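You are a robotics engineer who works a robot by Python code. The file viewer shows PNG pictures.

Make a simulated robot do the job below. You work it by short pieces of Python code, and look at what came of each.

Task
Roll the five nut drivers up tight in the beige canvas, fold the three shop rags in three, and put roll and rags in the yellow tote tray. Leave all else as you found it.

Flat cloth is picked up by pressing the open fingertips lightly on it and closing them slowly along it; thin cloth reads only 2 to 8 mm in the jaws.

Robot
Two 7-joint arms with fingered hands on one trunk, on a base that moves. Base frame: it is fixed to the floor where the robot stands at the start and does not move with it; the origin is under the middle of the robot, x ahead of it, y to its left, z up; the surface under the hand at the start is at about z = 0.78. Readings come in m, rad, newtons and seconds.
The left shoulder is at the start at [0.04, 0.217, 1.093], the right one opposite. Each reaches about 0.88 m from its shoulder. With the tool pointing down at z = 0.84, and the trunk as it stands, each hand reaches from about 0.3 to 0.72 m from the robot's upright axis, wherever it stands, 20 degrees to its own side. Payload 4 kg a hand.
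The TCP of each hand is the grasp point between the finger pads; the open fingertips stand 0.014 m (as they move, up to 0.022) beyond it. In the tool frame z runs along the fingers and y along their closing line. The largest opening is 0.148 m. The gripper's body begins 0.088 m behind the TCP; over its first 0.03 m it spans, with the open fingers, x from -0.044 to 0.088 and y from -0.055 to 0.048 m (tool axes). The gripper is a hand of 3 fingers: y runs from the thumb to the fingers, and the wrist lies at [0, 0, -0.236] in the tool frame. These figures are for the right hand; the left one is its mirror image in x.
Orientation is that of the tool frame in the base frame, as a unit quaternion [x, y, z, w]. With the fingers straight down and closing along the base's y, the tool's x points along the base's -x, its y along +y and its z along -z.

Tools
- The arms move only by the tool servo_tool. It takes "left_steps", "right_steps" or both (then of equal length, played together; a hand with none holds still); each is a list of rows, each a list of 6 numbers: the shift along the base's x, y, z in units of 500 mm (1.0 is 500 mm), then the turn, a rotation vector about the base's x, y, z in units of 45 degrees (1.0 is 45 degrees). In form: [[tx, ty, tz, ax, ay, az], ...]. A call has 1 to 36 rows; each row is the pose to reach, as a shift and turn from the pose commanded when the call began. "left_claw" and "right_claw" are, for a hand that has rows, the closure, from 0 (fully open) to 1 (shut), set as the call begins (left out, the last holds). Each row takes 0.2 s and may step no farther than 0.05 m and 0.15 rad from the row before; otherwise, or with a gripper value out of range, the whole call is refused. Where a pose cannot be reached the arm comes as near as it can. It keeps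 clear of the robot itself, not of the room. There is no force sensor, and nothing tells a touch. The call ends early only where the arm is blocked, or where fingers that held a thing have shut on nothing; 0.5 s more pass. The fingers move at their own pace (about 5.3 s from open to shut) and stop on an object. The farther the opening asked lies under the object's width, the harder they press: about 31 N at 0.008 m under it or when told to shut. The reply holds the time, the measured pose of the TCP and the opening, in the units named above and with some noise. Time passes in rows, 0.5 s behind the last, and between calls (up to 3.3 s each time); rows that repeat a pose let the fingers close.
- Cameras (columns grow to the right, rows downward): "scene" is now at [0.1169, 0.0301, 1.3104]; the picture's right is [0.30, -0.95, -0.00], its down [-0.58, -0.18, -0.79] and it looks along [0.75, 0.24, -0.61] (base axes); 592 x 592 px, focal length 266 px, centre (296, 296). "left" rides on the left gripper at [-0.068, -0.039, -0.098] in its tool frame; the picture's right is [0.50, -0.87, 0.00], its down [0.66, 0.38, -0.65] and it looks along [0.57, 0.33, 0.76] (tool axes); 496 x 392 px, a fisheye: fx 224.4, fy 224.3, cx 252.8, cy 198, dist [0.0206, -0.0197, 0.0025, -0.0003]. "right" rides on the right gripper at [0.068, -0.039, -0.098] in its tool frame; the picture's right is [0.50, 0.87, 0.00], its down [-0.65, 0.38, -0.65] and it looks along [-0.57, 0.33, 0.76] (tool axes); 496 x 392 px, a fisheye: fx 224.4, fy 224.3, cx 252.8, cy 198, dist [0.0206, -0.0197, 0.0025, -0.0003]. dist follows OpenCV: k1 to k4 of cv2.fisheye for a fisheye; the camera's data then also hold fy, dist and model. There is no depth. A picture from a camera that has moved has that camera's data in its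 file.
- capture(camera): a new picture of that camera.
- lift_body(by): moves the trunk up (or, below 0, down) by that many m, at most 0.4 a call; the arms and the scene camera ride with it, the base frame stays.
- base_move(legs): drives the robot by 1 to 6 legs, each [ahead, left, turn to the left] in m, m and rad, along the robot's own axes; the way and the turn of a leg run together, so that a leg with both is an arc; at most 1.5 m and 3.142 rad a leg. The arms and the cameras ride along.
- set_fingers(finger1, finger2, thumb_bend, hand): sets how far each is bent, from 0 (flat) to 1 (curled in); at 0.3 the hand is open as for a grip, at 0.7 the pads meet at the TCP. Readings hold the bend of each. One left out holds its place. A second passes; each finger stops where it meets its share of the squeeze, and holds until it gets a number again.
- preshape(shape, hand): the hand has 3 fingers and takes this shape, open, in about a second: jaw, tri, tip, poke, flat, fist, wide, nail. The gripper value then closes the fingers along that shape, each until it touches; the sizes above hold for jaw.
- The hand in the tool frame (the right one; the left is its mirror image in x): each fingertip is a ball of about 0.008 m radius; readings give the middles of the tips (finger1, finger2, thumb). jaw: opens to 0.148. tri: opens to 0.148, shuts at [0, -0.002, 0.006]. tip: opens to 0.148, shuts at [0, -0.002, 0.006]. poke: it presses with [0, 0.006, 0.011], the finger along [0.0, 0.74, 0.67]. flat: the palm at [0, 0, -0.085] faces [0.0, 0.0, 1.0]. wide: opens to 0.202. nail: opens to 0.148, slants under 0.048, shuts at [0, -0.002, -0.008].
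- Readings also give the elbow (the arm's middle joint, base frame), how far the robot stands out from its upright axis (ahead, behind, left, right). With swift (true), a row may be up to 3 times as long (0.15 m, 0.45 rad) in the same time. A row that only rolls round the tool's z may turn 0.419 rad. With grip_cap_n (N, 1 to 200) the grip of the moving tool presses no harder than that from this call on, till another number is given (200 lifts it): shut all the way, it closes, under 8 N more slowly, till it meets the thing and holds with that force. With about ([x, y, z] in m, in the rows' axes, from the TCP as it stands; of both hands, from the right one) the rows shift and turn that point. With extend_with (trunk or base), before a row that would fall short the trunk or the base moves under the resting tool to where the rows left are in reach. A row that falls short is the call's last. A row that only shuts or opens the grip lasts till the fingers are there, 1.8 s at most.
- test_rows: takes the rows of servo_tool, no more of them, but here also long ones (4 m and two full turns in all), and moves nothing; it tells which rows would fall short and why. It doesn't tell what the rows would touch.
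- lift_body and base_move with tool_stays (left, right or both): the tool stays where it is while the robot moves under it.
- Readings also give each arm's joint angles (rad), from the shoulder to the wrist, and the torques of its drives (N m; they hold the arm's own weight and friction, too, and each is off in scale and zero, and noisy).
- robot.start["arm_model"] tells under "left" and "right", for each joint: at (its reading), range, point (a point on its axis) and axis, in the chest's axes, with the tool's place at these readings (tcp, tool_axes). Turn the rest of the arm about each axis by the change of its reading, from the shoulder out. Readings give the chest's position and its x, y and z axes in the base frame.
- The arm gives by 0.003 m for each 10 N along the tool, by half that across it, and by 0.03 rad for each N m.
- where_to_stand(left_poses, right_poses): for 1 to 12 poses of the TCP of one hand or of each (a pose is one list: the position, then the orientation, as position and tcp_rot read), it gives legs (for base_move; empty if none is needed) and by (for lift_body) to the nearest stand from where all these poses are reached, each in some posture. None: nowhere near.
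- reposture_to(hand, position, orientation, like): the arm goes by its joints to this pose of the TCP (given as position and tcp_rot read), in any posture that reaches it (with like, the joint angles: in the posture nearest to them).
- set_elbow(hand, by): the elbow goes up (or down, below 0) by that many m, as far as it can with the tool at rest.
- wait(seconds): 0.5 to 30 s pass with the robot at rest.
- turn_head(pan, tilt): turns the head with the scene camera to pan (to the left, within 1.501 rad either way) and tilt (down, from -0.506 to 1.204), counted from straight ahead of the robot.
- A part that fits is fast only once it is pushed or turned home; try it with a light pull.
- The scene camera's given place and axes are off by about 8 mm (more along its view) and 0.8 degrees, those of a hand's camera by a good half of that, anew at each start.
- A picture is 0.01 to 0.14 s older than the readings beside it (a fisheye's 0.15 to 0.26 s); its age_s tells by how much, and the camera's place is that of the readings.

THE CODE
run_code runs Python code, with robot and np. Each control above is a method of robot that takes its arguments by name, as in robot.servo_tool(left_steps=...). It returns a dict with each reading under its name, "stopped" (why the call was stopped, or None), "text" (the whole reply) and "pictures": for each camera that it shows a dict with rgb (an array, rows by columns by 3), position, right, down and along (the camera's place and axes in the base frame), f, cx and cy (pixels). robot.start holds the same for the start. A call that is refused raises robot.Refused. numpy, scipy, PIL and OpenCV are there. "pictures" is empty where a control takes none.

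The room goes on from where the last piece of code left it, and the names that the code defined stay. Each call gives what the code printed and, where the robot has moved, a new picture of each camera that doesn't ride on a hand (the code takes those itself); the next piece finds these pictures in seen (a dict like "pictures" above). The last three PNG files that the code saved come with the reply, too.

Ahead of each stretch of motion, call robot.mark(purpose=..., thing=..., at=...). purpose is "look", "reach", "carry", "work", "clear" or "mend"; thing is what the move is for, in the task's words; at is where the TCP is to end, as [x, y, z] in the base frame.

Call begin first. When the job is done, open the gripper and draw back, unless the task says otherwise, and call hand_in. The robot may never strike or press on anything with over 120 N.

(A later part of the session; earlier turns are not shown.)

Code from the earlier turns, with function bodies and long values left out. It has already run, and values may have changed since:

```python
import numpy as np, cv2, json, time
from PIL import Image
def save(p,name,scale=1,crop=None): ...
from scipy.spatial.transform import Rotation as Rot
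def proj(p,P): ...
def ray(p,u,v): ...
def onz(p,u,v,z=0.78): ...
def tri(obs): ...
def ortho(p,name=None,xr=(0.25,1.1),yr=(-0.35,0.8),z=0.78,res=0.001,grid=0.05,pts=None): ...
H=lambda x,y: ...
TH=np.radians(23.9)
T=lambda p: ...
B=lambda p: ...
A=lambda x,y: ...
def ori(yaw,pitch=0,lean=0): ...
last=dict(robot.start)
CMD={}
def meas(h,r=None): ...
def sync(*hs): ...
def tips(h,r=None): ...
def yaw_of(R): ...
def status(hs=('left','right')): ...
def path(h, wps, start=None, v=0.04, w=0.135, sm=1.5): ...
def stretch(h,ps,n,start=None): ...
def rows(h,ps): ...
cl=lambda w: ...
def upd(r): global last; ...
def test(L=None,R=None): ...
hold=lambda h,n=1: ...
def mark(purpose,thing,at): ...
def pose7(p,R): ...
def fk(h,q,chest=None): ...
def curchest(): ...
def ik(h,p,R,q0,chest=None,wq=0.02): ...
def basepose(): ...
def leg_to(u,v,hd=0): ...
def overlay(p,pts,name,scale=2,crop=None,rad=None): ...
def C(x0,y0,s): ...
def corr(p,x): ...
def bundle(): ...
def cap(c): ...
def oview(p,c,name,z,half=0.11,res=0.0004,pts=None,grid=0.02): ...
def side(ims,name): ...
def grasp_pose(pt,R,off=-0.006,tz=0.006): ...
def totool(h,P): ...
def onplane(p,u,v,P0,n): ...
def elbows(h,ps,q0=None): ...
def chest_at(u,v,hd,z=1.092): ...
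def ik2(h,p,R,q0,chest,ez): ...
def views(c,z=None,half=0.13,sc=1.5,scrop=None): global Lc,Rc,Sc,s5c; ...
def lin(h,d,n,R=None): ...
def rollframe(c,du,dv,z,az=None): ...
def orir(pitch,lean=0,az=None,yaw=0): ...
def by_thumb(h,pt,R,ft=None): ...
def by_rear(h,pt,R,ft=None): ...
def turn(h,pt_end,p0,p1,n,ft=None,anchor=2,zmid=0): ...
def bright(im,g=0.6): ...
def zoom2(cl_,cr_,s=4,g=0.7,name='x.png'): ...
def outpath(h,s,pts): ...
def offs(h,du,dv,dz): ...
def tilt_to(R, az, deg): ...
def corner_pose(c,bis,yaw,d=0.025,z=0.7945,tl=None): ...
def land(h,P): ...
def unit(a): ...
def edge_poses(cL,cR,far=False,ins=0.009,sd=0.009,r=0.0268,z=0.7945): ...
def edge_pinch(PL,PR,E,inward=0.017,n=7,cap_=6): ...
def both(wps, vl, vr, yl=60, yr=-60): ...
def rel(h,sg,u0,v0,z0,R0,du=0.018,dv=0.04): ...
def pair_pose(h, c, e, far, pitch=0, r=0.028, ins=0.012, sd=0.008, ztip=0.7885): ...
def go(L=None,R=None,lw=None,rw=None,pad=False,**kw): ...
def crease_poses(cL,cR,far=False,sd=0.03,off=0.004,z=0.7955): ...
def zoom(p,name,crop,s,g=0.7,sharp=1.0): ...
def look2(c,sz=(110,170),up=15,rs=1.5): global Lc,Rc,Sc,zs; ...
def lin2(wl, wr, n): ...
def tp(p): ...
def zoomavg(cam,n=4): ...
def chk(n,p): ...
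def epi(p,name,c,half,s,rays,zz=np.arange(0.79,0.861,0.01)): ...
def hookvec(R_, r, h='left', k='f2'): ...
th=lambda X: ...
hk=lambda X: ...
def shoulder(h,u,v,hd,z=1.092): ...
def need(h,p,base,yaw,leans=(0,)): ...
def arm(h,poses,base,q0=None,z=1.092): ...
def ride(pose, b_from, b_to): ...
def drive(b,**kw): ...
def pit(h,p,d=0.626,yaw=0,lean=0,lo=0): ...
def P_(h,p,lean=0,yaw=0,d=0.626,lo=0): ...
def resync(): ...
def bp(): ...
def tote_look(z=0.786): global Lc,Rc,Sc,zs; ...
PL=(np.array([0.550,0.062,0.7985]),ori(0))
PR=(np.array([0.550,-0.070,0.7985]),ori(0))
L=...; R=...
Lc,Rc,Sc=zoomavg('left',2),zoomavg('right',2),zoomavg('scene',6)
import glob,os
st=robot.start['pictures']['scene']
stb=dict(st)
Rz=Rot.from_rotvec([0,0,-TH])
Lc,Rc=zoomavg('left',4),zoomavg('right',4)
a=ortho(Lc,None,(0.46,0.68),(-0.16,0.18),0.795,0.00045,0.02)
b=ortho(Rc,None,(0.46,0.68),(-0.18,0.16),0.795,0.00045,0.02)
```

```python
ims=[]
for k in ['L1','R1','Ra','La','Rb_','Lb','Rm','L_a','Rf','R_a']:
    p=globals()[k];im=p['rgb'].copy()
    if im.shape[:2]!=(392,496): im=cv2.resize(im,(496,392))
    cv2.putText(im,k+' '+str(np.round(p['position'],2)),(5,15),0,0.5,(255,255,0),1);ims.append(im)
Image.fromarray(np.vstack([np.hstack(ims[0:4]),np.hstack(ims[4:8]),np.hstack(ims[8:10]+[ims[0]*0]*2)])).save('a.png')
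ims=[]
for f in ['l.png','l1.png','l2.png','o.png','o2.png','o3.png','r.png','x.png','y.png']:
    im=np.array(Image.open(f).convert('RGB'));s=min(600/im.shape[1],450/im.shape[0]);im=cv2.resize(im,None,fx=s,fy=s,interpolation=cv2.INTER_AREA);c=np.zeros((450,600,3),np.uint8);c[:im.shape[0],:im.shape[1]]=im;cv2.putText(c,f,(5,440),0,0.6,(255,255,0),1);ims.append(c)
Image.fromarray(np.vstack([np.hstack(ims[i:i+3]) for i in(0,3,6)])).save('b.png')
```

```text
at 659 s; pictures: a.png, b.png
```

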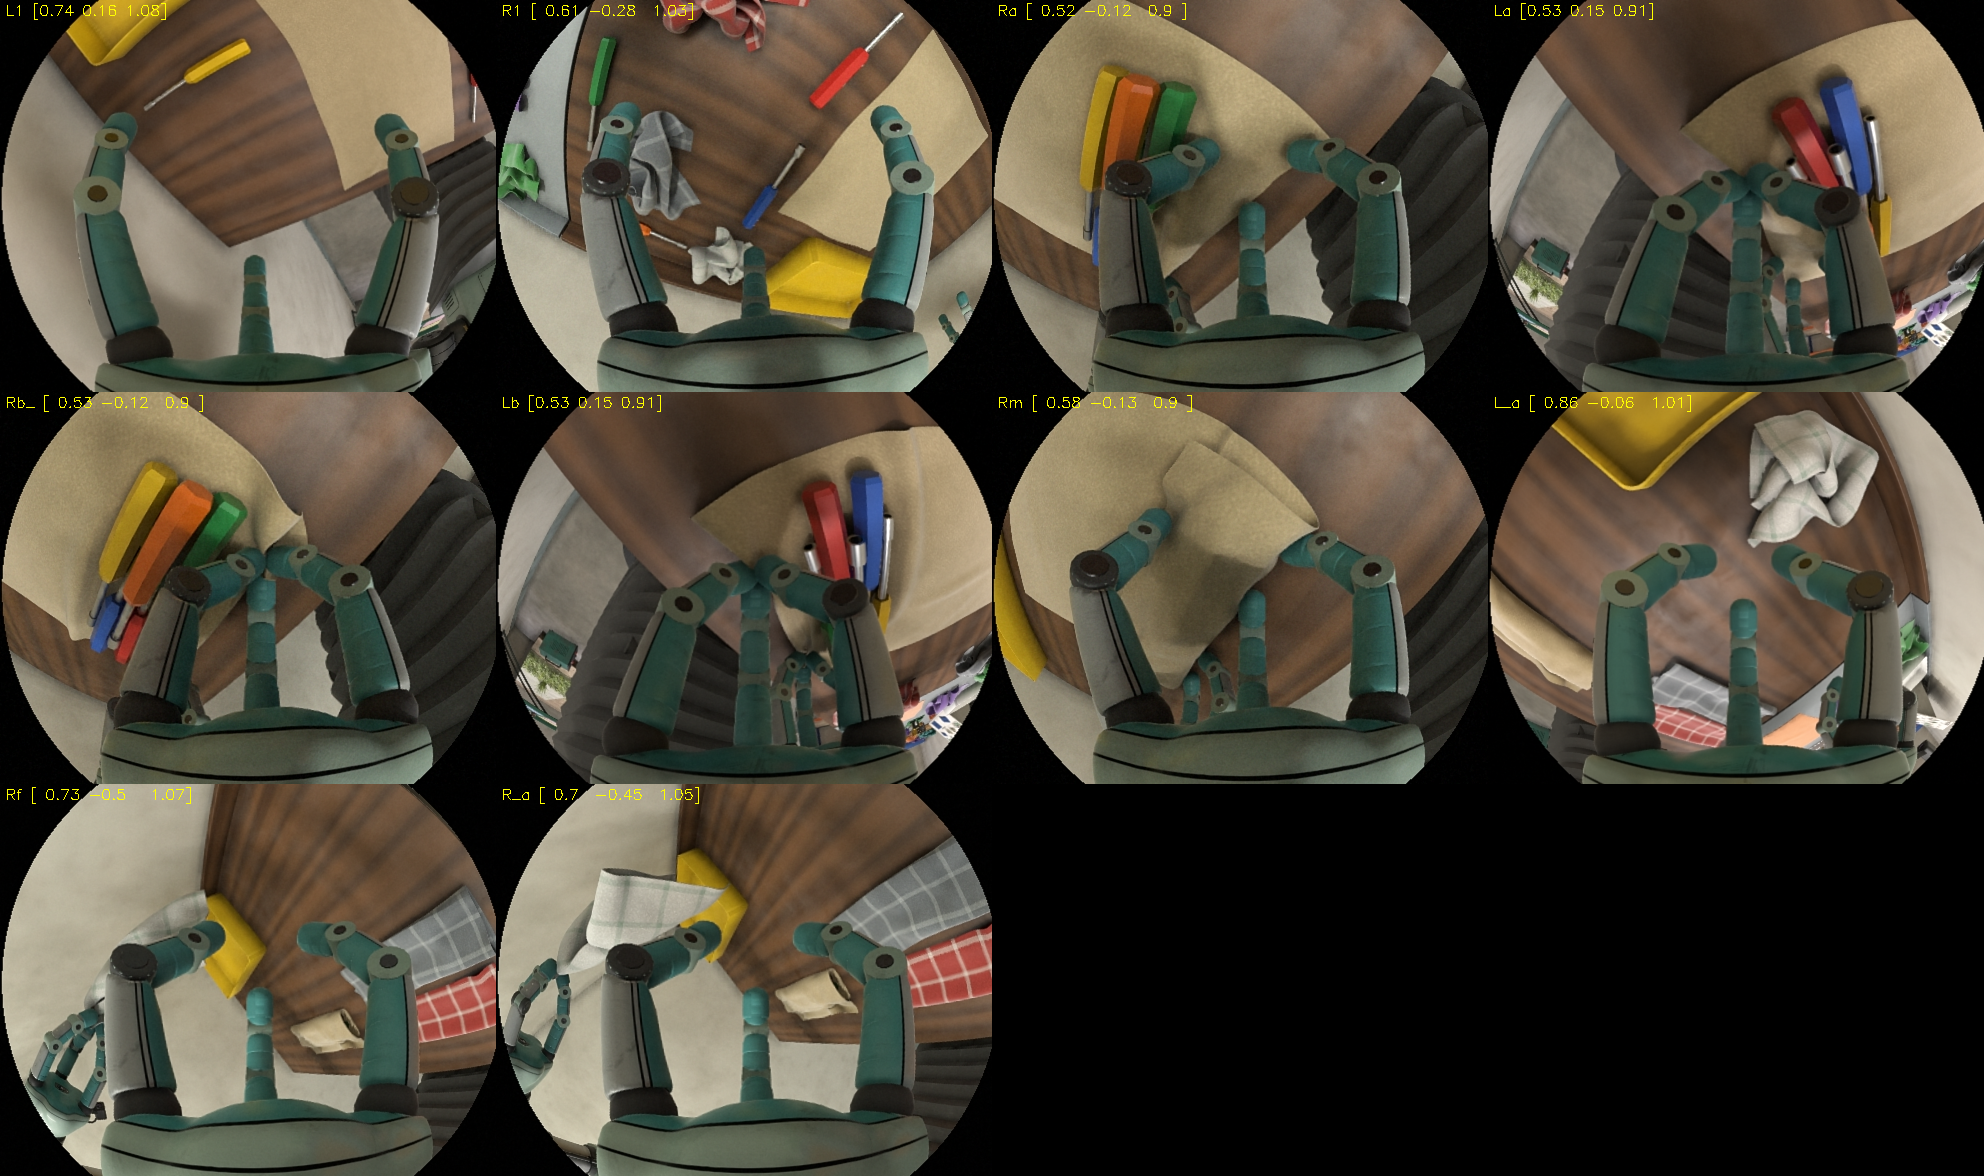

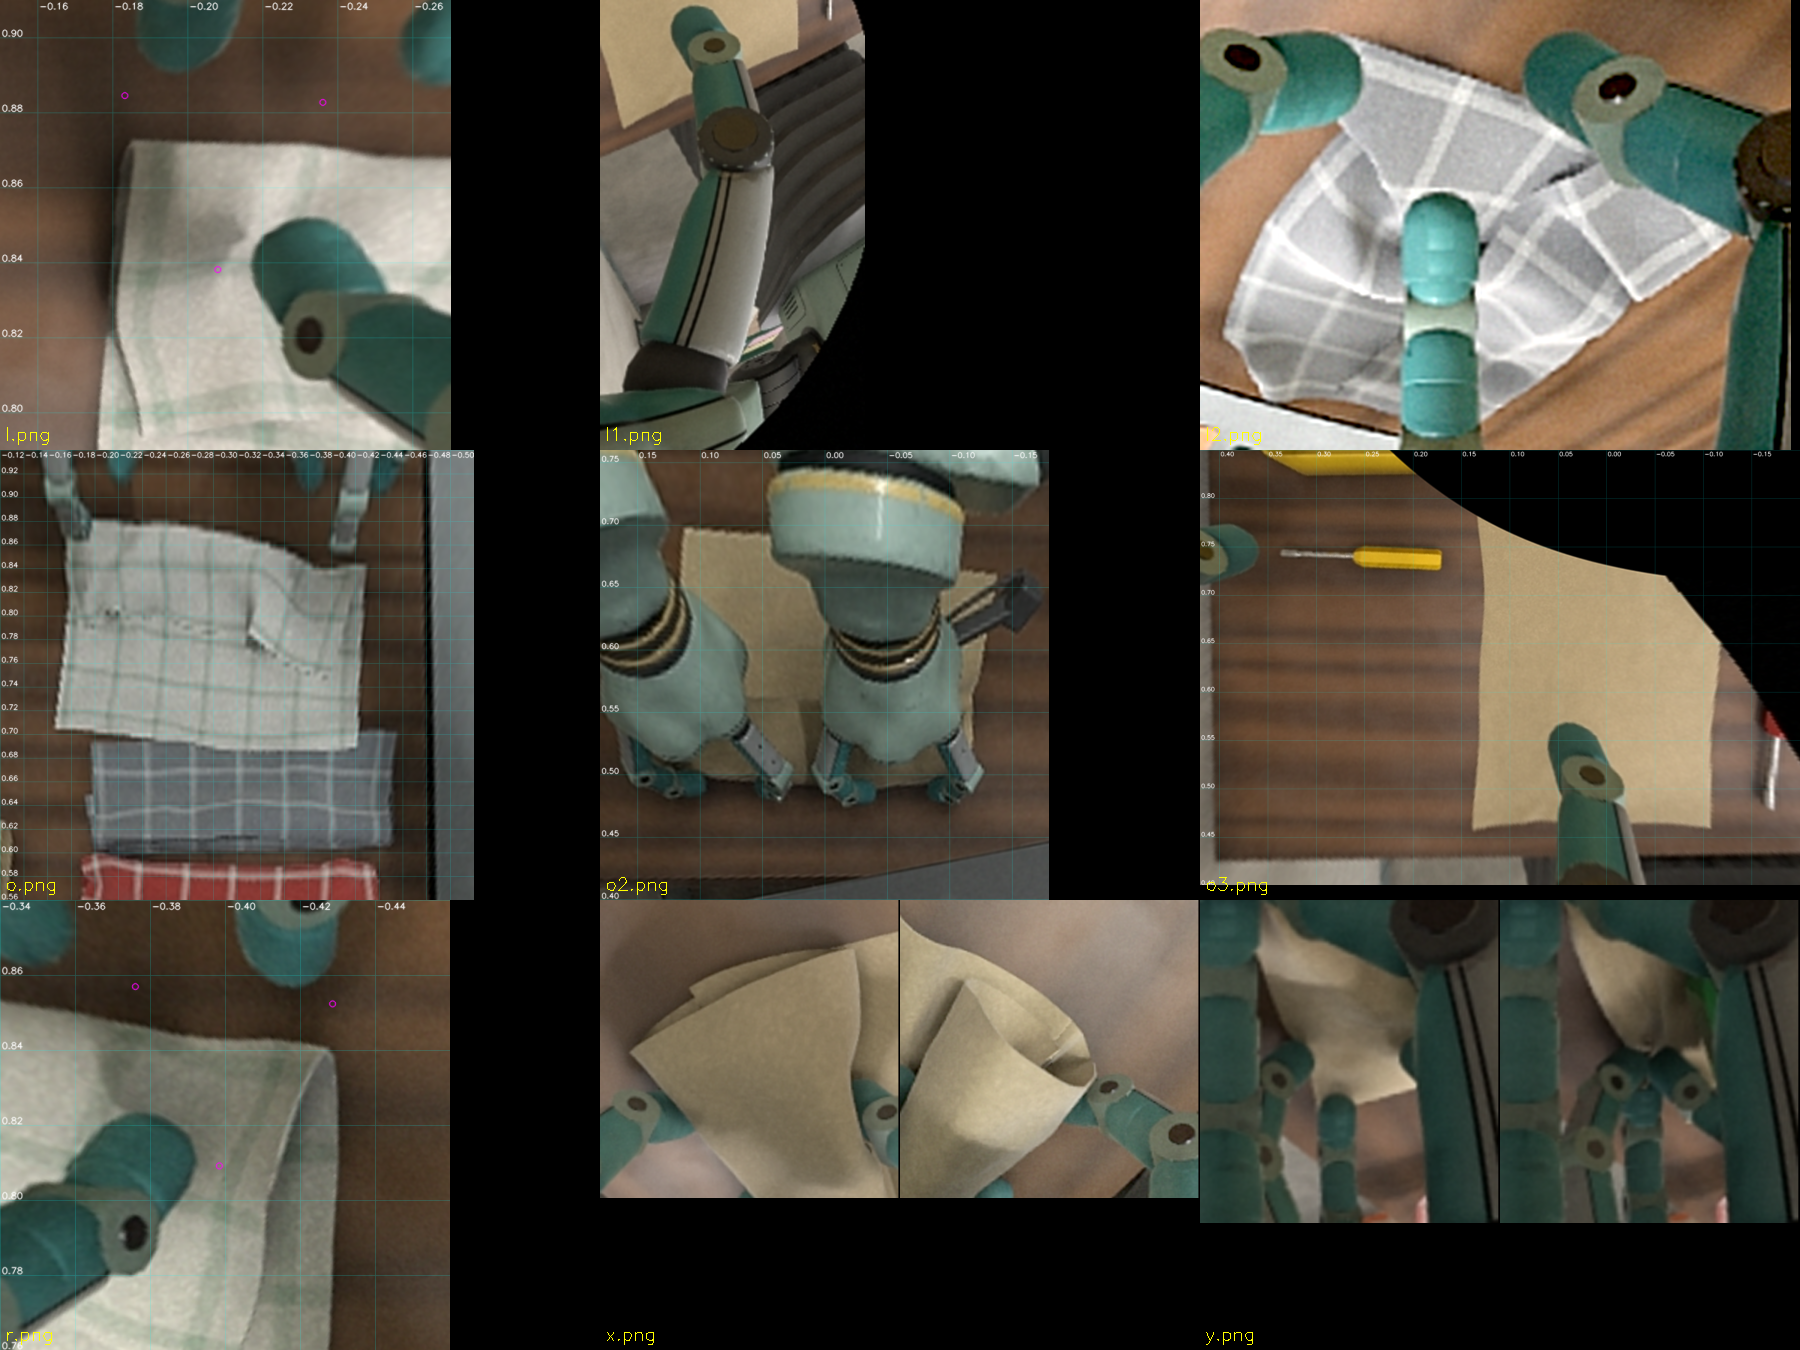

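```python
mark('mend','canvas roll',(0.534,-0.005,0.796))
upd(robot.set_fingers(thumb_bend=0.29,hand='left'))
GL=(np.array([0.534,-0.005,0.845]),ori(0));GR=(np.array([0.53,-0.215,0.84]),ori(0,0,45))
L,R=lin2([((0.55,0.05,0.855),ori(0)),GL],[((0.55,-0.14,0.86),ori(0,0,18)),GR],[5,6])
r=test(L,R)
if 'every row' in r['text']:
    go(L,R)
    status()
    Lc,Rc=zoomavg('left',4),zoomavg('right',10)
    side([cv2.resize(Lc['rgb'],None,fx=1.6,fy=1.6,interpolation=cv2.INTER_CUBIC),cv2.resize(Rc['rgb'],None,fx=1.6,fy=1.6,interpolation=cv2.INTER_CUBIC)],'h.png')
    uv=proj(Rc,[0.565,-0.11,0.80]).astype(int);print(uv)
    zr=zoom(Rc,'b.png',(max(uv[0]-75,0),max(uv[1]-60,0),uv[0]+75,uv[1]+60),7,g=0.5)
```

```text
every row is in reach
left fingertips at the last pose, as now bent (base frame): [[0.464, 0.231, 0.839], [0.487, 0.18, 0.839], [0.557, 0.243, 0.838]]
right fingertips at the last pose, as now bent (base frame): [[0.564, -0.003, 0.816], [0.547, 0.033, 0.856], [0.595, 0.033, 0.836]]
left p [ 0.5338 -0.0042  0.845 ] err [-0.2  0.8  0. ] rerr [-0.  -0.2  0.4] yaw 0 z [ 0. -0. -1.] w 0.0934 elb [0.351 0.205 1.141]
    q [1.73, 0.279, -1.88, 1.384, -1.848, 1.597, 0.513] tq [16.63, 1.21, 6.92, -2.71, -0.38, -0.03, -0.04] bend [0.57, 0.57, 0.3]
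    tips [[0.5173, 0.0233, 0.8389], [0.5173, -0.0322, 0.8383], [0.6233, -0.004, 0.8415]]
right p [ 0.5295 -0.2156  0.8398] err [-0.5 -0.6 -0.2] rerr [-0.1 -0.4 -0. ] yaw -0 z [ 0.01  0.71 -0.71] w 0.0358 elb [ 0.311 -0.562  1.029]
    q [1.306, 0.855, -1.422, 1.595, -1.449, 1.157, 0.29] tq [16.0, 2.75, 7.05, 0.66, 0.4, -0.39, -0.03] bend [0.57, 0.57, 0.6]
    tips [[0.5134, -0.231, 0.816], [0.5137, -0.1911, 0.8556], [0.557, -0.2115, 0.8355]]
t 664.1 stopped None chest [-0.015 -0.115  1.092]
[206 138]
at 664 s; pictures: scene, h.png, b.png
```

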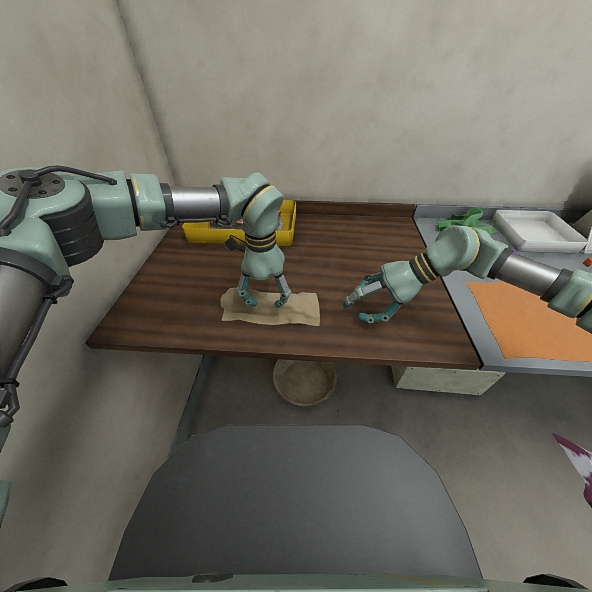

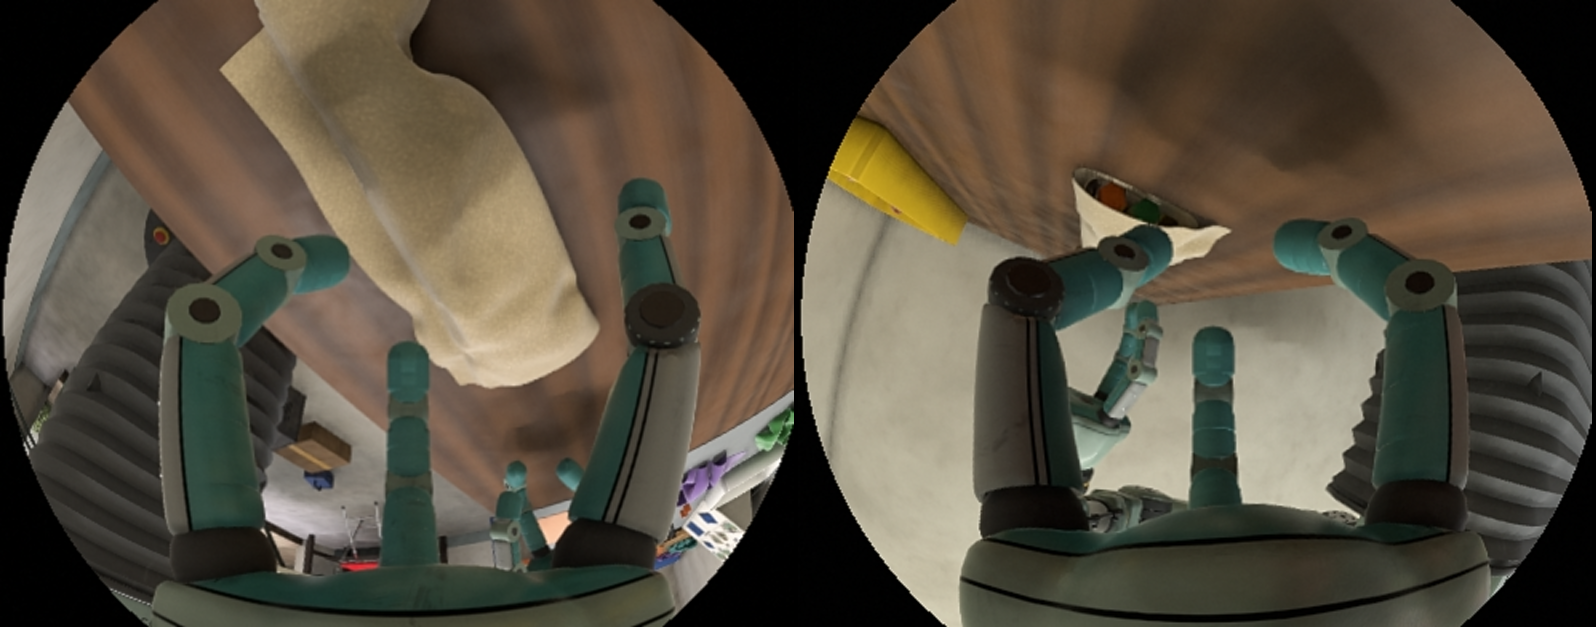

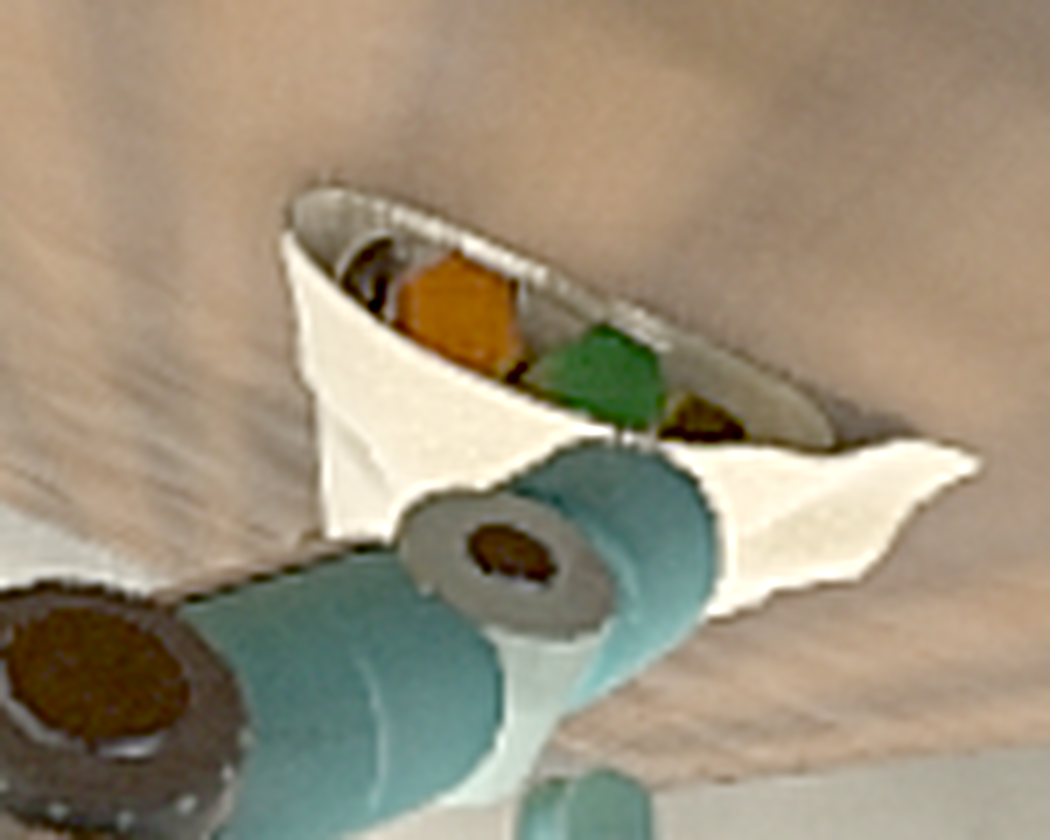

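```python
for nm,q,zz in(('orange',(460,312),(0.7925,0.795)),('green',(600,378),(0.7925,0.795)),('yellow',(705,430),(0.792,0.795)),('socket',(372,280),(0.789,0.795)),('bottom edge',(480,235),(0.781,)),('far edge',(290,220),(0.79,0.795)),('tail',(980,465),(0.781,)),('near loop',(832,440),(0.787,))):
    print(nm,[onz(Rc,*zr(*q),z).round(3).tolist() for z in zz])
d1=ray(Rc,*zr(402,300));d2=ray(Rc,*zr(522,330));print('orange dist',0.0225/np.arccos(d1@d2), Rc['position'])
for q in((400,335),(500,385),(580,420)):
    r=ray(Rc,*zr(*q));o=np.array(Rc['position']);print((o+r*(-0.123-o[1])/r[1]).round(3))
```

```text
orange [[0.581, -0.121, 0.792], [0.581, -0.128, 0.795]]
green [[0.56, -0.121, 0.792], [0.56, -0.128, 0.795]]
yellow [[0.543, -0.12, 0.792], [0.544, -0.128, 0.795]]
socket [[0.596, -0.107, 0.789], [0.594, -0.125, 0.795]]
bottom edge [[0.584, -0.121, 0.781]]
far edge [[0.609, -0.119, 0.79], [0.607, -0.133, 0.795]]
tail [[0.506, -0.13, 0.781]]
near loop [[0.527, -0.127, 0.787]]
orange dist 0.2907522641561684 [ 0.573  -0.3322  0.8668]
[ 0.587 -0.123  0.8  ]
[ 0.572 -0.123  0.8  ]
[ 0.56  -0.123  0.8  ]
at 664 s; pictures: none, as the robot has not moved
```

```python
PL=(np.array([0.5335,-0.042,0.7964]),ori(0))
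go(path('left',[((0.5335,-0.042,0.83),None),(PL[0],PL[1],0.015)],v=0.025),None,grip_cap_n=32)
print(meas('left')[0].round(4),tips('left').round(4).tolist())
upd(robot.set_fingers(thumb_bend=0.60,hand='left'))
go([(PL[0],PL[1])]*11,None)
status(['left'])
def rl(c=(0.555,-0.11,0.80)):
    global Lc,Rc,zr
    Lc,Rc=zoomavg('left',2),zoomavg('right',5)
    side([cv2.resize(Lc['rgb'],None,fx=1.6,fy=1.6,interpolation=cv2.INTER_CUBIC),cv2.resize(Rc['rgb'],None,fx=1.6,fy=1.6,interpolation=cv2.INTER_CUBIC)],'h.png')
    uv=proj(Rc,c).astype(int)
    zr=zoom(Rc,'b.png',(max(uv[0]-75,0),max(uv[1]-60,0),uv[0]+75,uv[1]+70),7,g=0.55)
    Image.open('b.png').rotate(180).save('b.png')
rl()
```

```text
[ 0.5334 -0.0411  0.7964] [[0.5169, -0.0136, 0.7905], [0.5169, -0.0691, 0.7896], [0.6219, -0.0403, 0.7928]]
left p [ 0.5332 -0.0409  0.7964] err [-0.3  1.1  0. ] rerr [0.1 0.1 0.5] yaw 0 z [-0.  0. -1.] w 0.0371 elb [0.362 0.172 1.108]
    q [1.635, 0.185, -1.888, 1.314, -1.883, 1.538, 0.578] tq [17.82, 1.31, 6.68, -2.5, -0.54, -0.03, -0.06] bend [0.57, 0.57, 0.6]
    tips [[0.516, -0.0136, 0.79], [0.5177, -0.0693, 0.7905], [0.5607, -0.041, 0.7901]]
t 669.6 stopped None chest [-0.015 -0.116  1.092]
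at 670 s; pictures: scene, h.png, b.png
```

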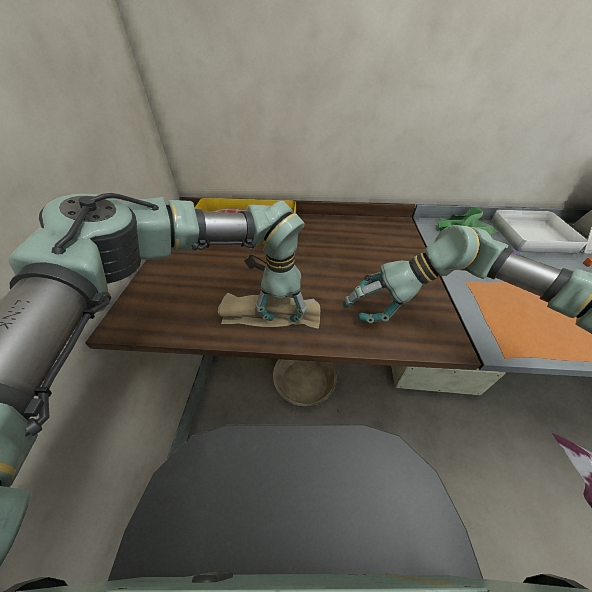

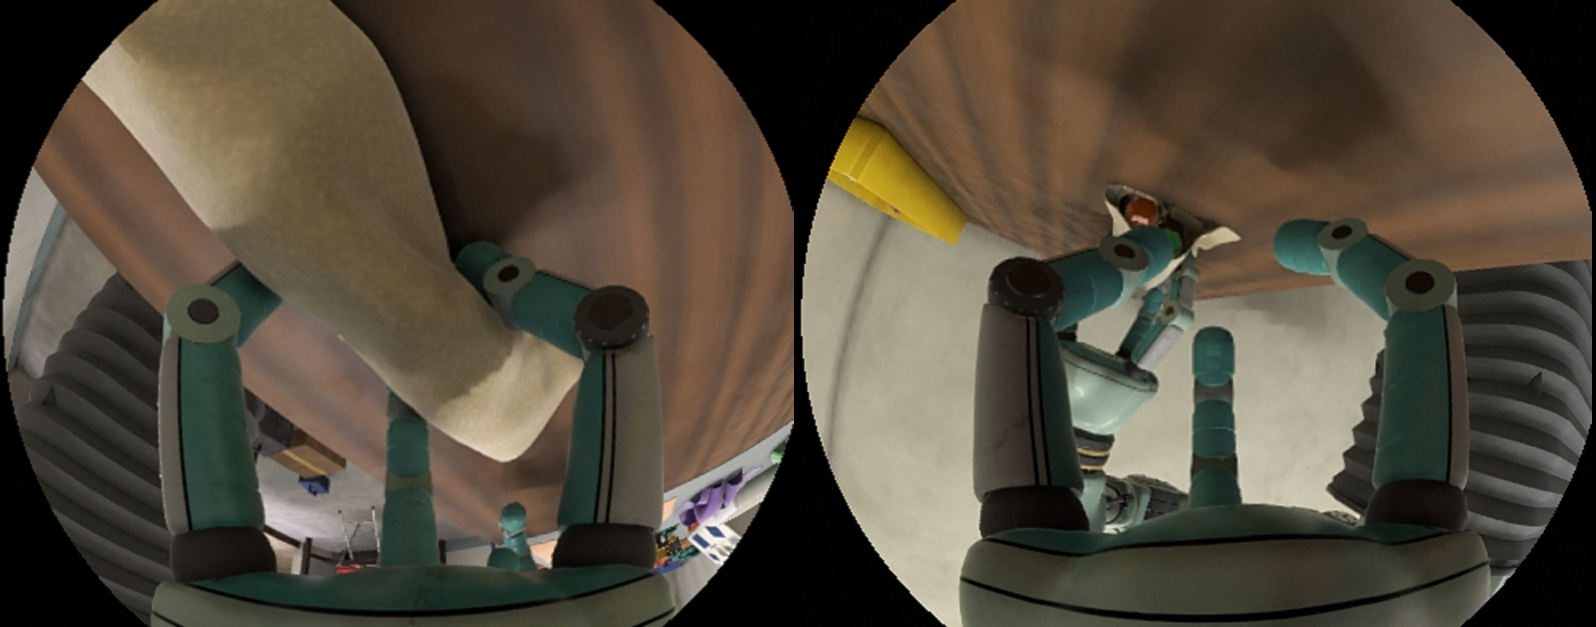

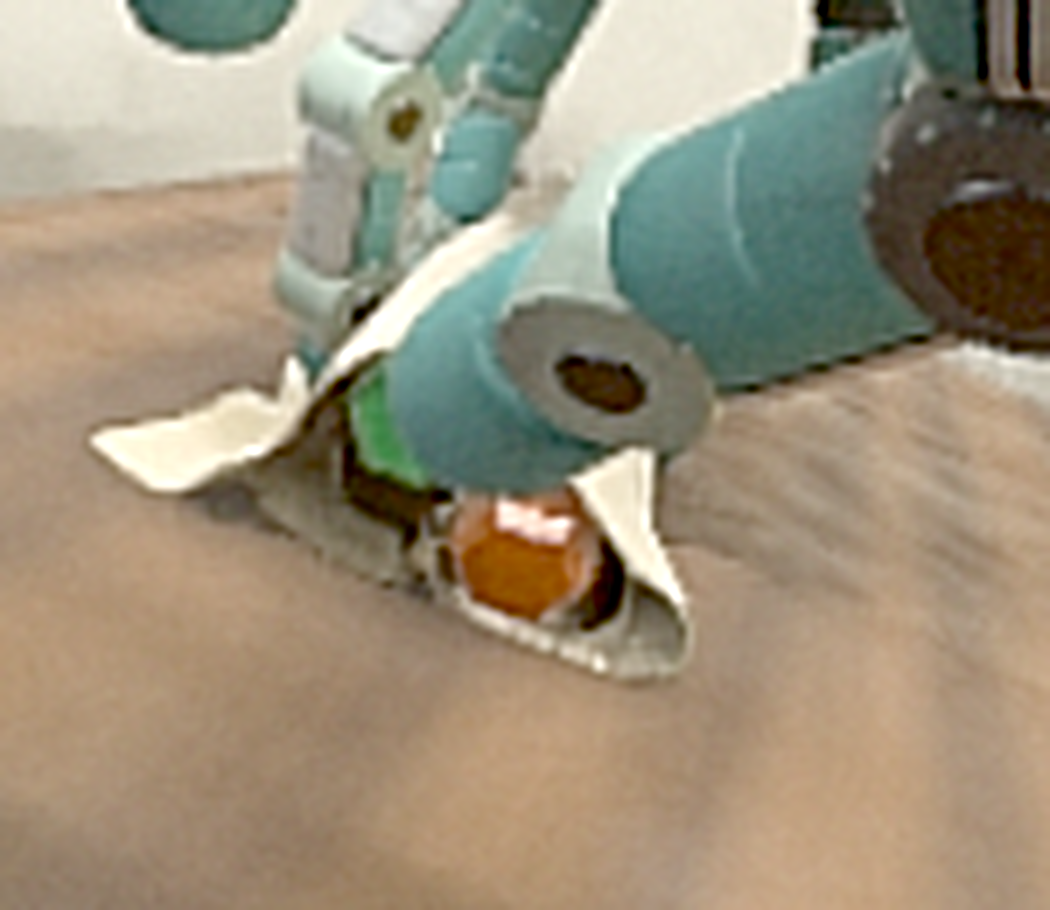

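```python
upd(robot.set_fingers(thumb_bend=0.73,hand='left'))
go([(PL[0],PL[1])]*2,None)
status(['left'])
rl()
Sc=zoomavg('scene',6);zs=zoom(Sc,'s.png',(205,260,355,345),8,g=1.0)
```

```text
left p [ 0.5334 -0.0409  0.796 ] err [-0.1  1.1 -0.4] rerr [0.1 0.1 0.4] yaw 0 z [-0.  0. -1.] w 0.028 elb [0.362 0.172 1.107]
    q [1.635, 0.185, -1.887, 1.314, -1.883, 1.538, 0.578] tq [18.0, 1.39, 6.99, -2.6, -0.34, 0.08, 0.0] bend [0.56, 0.54, 0.69]
    tips [[0.5126, -0.0124, 0.7897], [0.5104, -0.0697, 0.7886], [0.5453, -0.0402, 0.7887]]
t 671.0 stopped None chest [-0.014 -0.116  1.092]
at 671 s; pictures: scene, h.png, b.png, s.png
```

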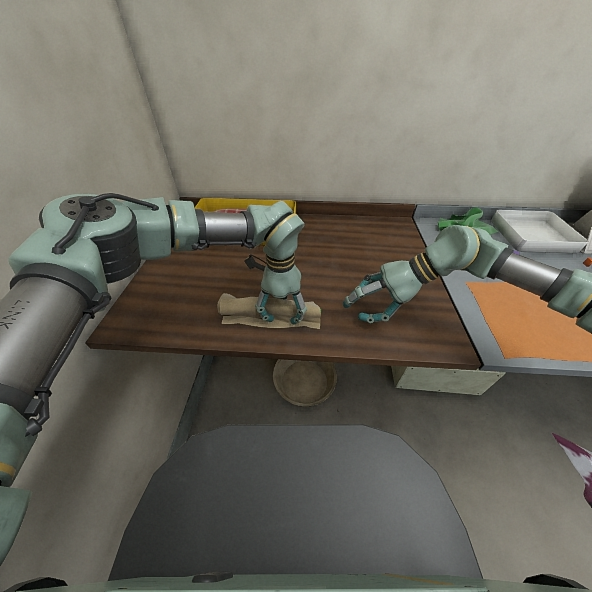

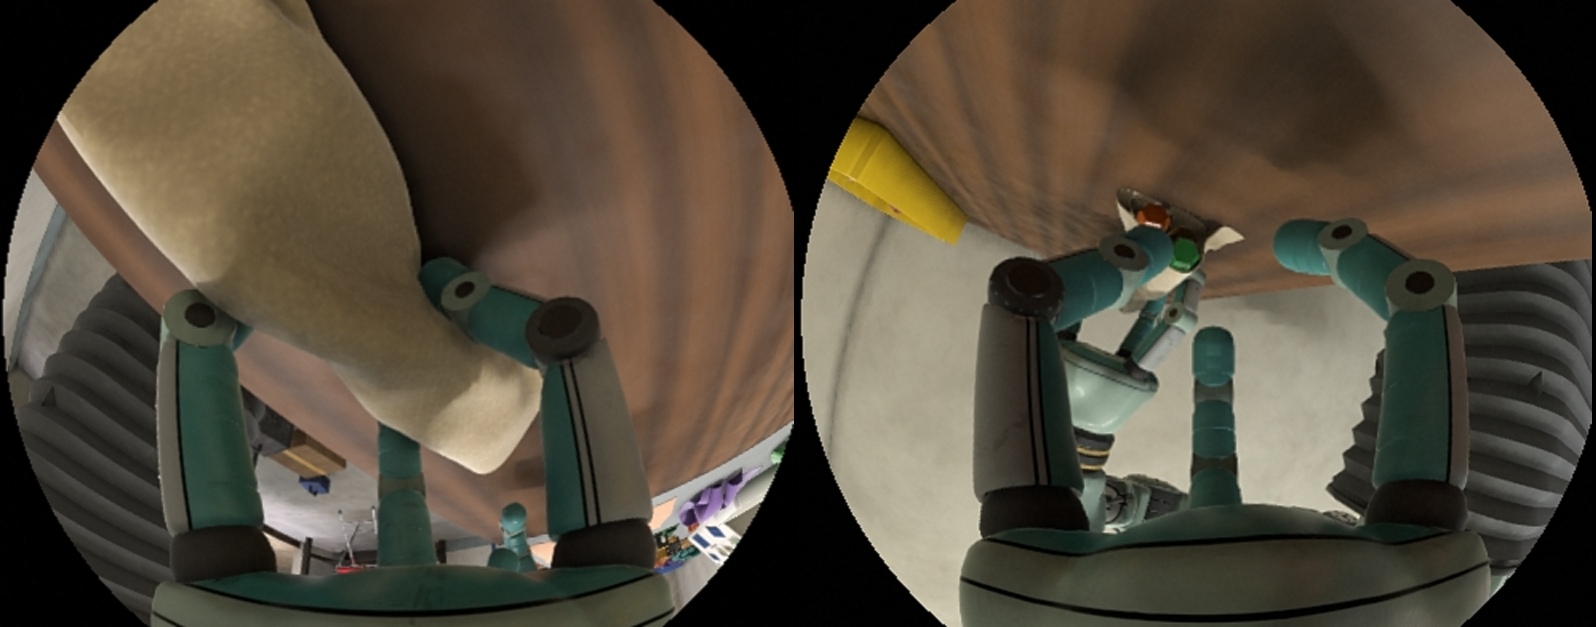

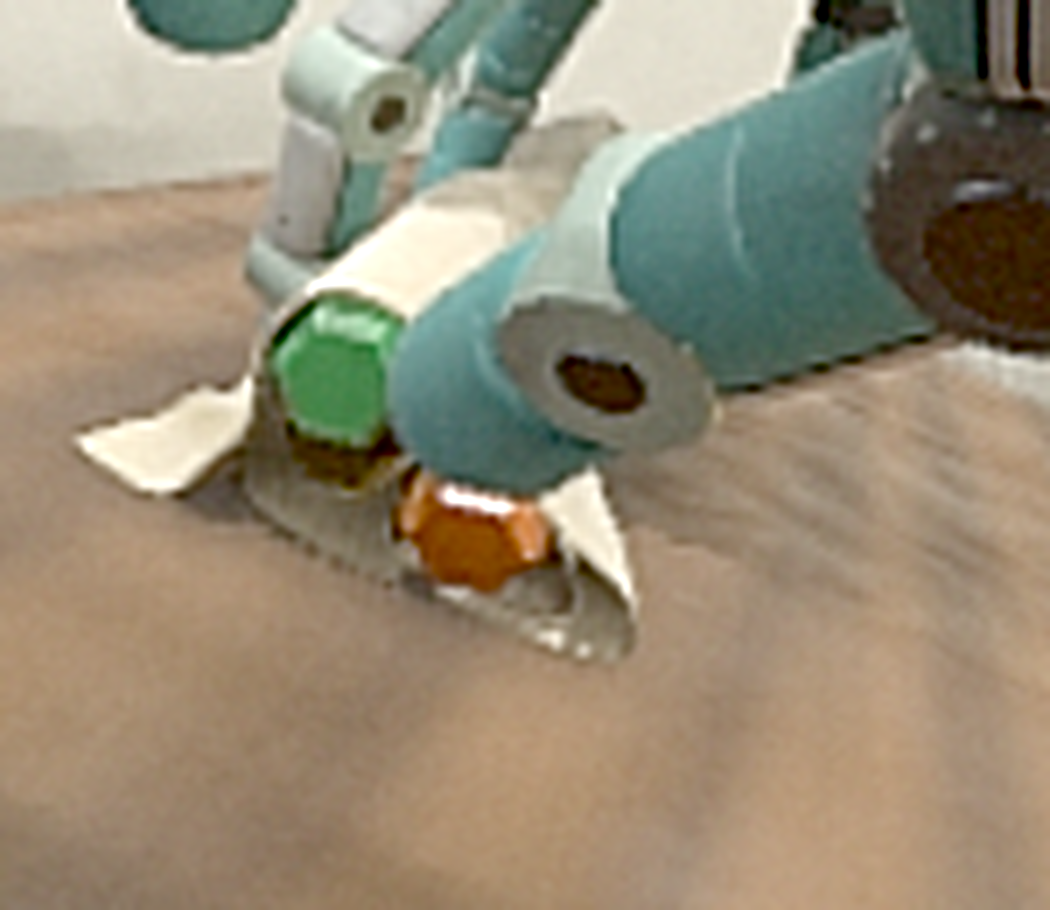

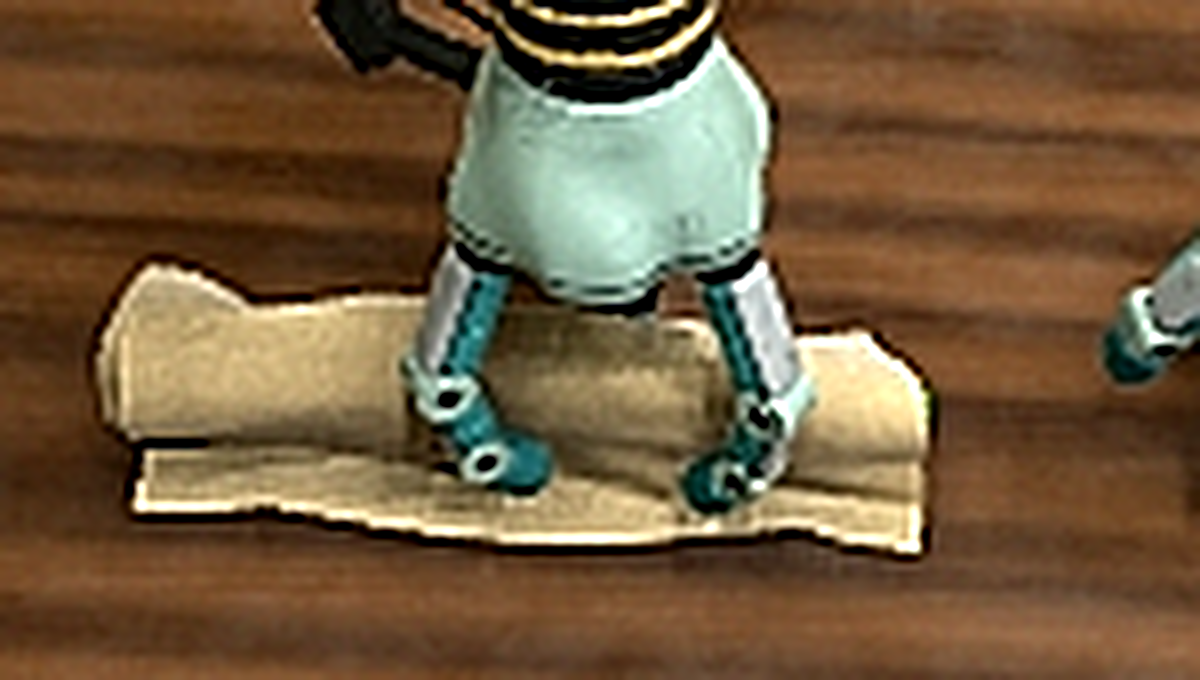

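```python
W,Hh=Image.open('b.png').size
zq=lambda x,y: zr(W-1-x,Hh-1-y)
print('green',tri([(Rc,*zq(332,375)),(Sc,*zs(928,410))]))
for nm,q in(('orange',(475,540)),('canvas top',(320,288)),('far',(630,640)),('bottom',(420,595))):
    r=ray(Rc,*zq(*q));o=np.array(Rc['position']);print(nm,[(o+r*(v-o[1])/r[1]).round(3).tolist() for v in(-0.115,-0.125)])
mark('carry','canvas roll',(0.878,0.085,0.80))
go(path('left',[((0.5335,-0.042,0.808),None,0.005),((0.5335,-0.042,0.835),None,0.012)]),None)
status(['left'])
rl((0.54,-0.11,0.83))
Sc=zoomavg('scene',6);zs=zoom(Sc,'s.png',(205,255,355,340),8,g=1.0)
```

```text
green (array([ 0.5278, -0.1337,  0.8088]), [array([ 0.7, -0.2]), array([-0.1, -0.3])])
orange [[0.553, -0.115, 0.791], [0.554, -0.125, 0.794]]
canvas top [[0.517, -0.115, 0.815], [0.52, -0.125, 0.817]]
far [[0.58, -0.115, 0.787], [0.58, -0.125, 0.791]]
bottom [[0.549, -0.115, 0.779], [0.551, -0.125, 0.783]]
left p [ 0.5335 -0.0412  0.8346] err [-0.   0.8 -0.4] rerr [0.1 0.1 0.4] yaw 0 z [-0.  0. -1.] w 0.0282 elb [0.36  0.175 1.133]
    q [1.703, 0.194, -1.873, 1.333, -1.852, 1.592, 0.553] tq [19.09, 1.68, 7.36, -2.27, -0.31, 0.18, -0.09] bend [0.56, 0.54, 0.69]
    tips [[0.5127, -0.0127, 0.8283], [0.5105, -0.0699, 0.8272], [0.5454, -0.0405, 0.8273]]
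t 672.8 stopped None chest [-0.014 -0.116  1.092]
at 673 s; pictures: scene, h.png, b.png, s.png
```

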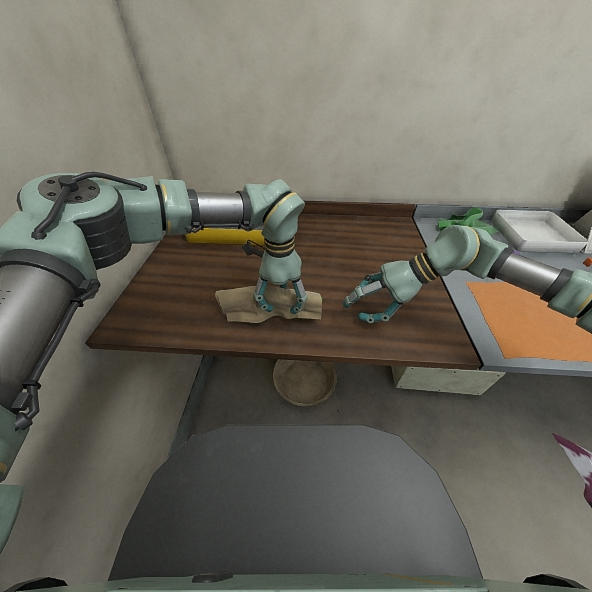

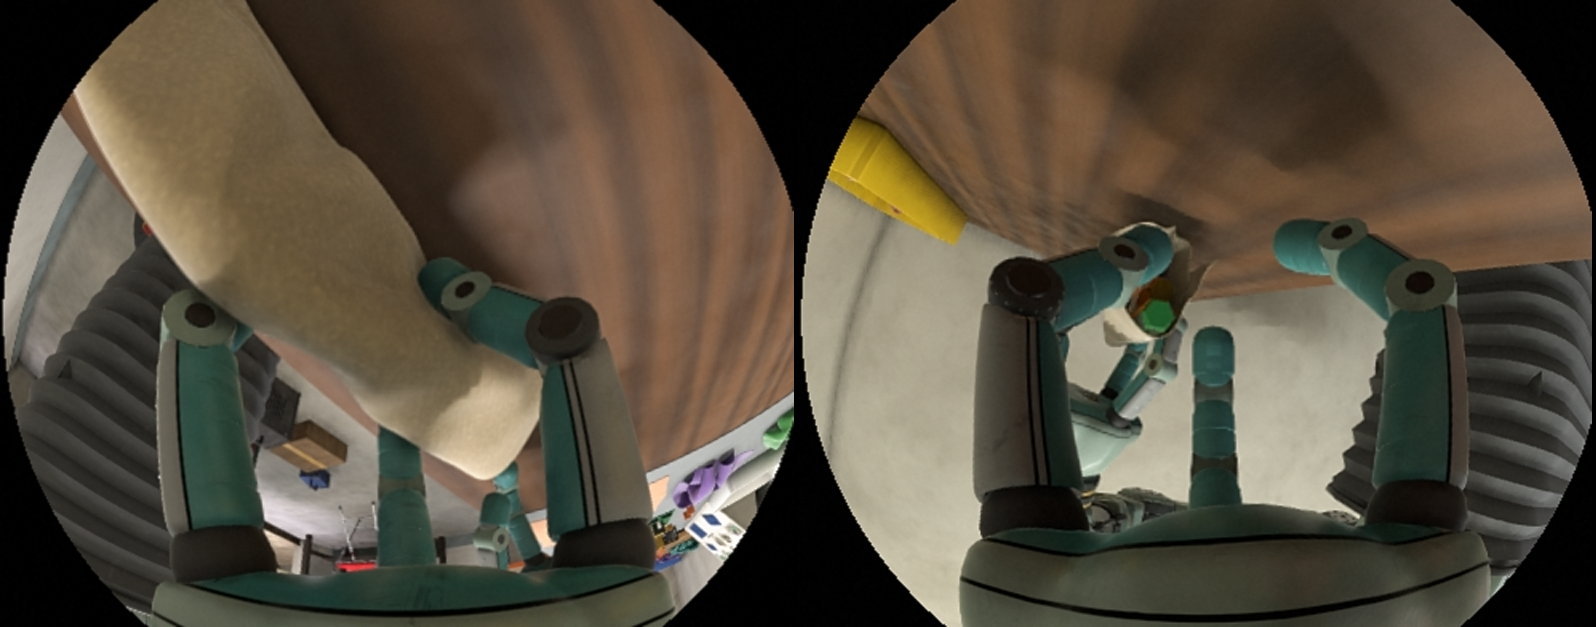

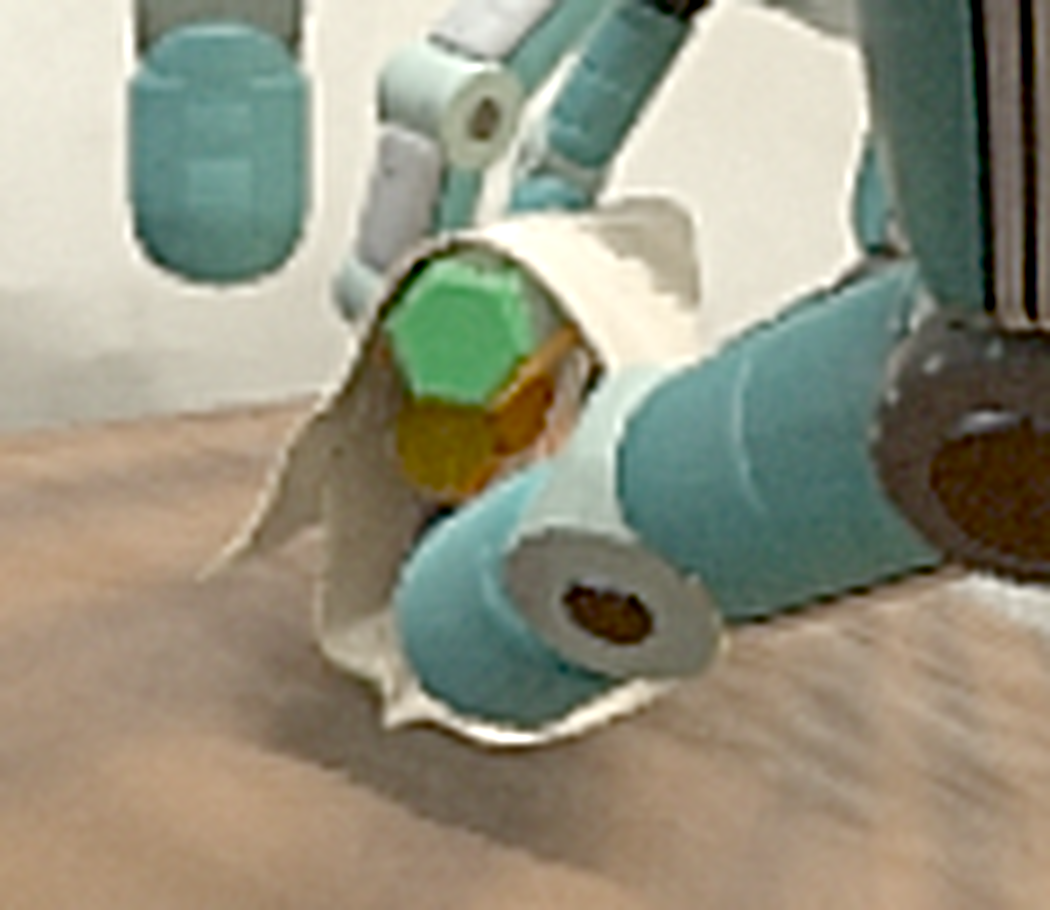

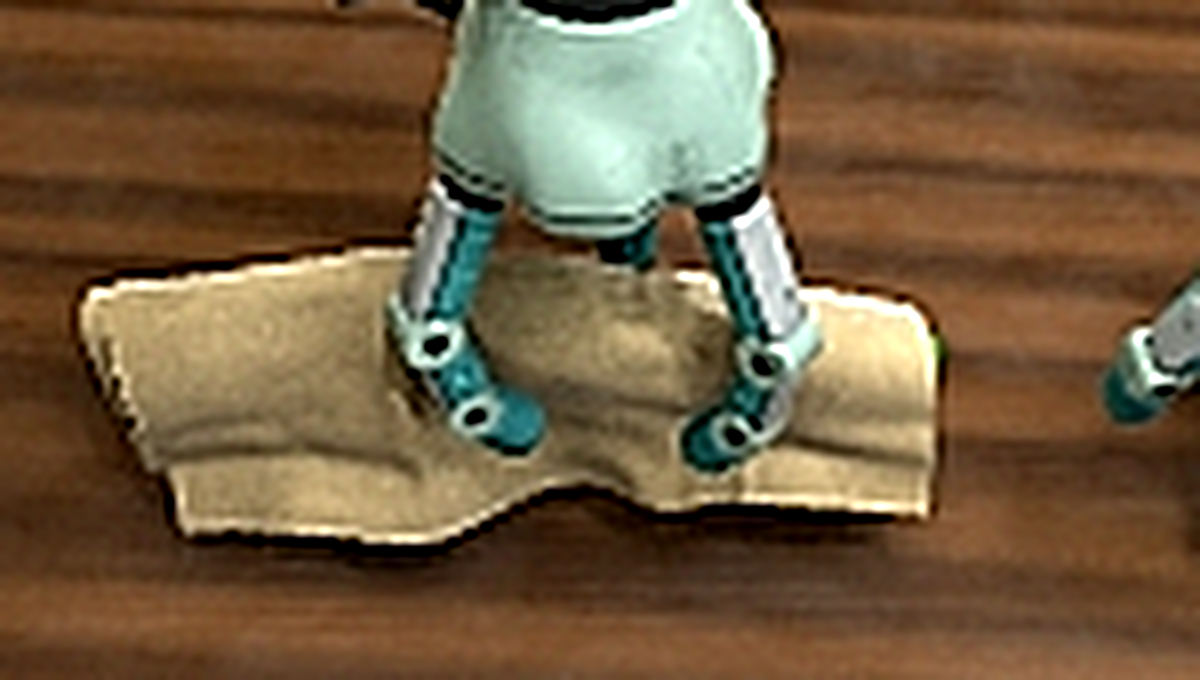

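```python
mark('look','canvas roll',CMD['right'][0])
upd(robot.set_fingers(thumb_bend=0.42,hand='right'))
rl((0.54,-0.11,0.825))
Sc=zoomavg('scene',6);zs=zoom(Sc,'s.png',(205,255,355,340),8,g=1.0)
status()
```

```text
left p [ 0.5335 -0.0411  0.8347] err [ 0.   0.9 -0.3] rerr [0.1 0.1 0.4] yaw 0 z [-0.  0. -1.] w 0.0282 elb [0.36  0.175 1.133]
    q [1.703, 0.194, -1.873, 1.333, -1.852, 1.592, 0.553] tq [18.59, 1.35, 7.76, -1.97, -0.46, 0.02, -0.03] bend [0.56, 0.54, 0.69]
    tips [[0.5128, -0.0126, 0.8284], [0.5105, -0.0698, 0.8273], [0.5454, -0.0404, 0.8274]]
right p [ 0.5298 -0.2155  0.8402] err [-0.2 -0.5  0.2] rerr [-0.1 -0.4 -0. ] yaw -0 z [ 0.01  0.71 -0.71] w 0.0654 elb [ 0.311 -0.562  1.029]
    q [1.307, 0.855, -1.422, 1.595, -1.45, 1.157, 0.29] tq [16.92, 3.07, 7.43, 1.19, 0.39, -0.35, 0.0] bend [0.57, 0.57, 0.43]
    tips [[0.5137, -0.2309, 0.8164], [0.514, -0.191, 0.856], [0.5898, -0.2113, 0.8366]]
t 673.8 stopped None chest [-0.014 -0.116  1.092]
at 674 s; pictures: scene, h.png, b.png, s.png
```

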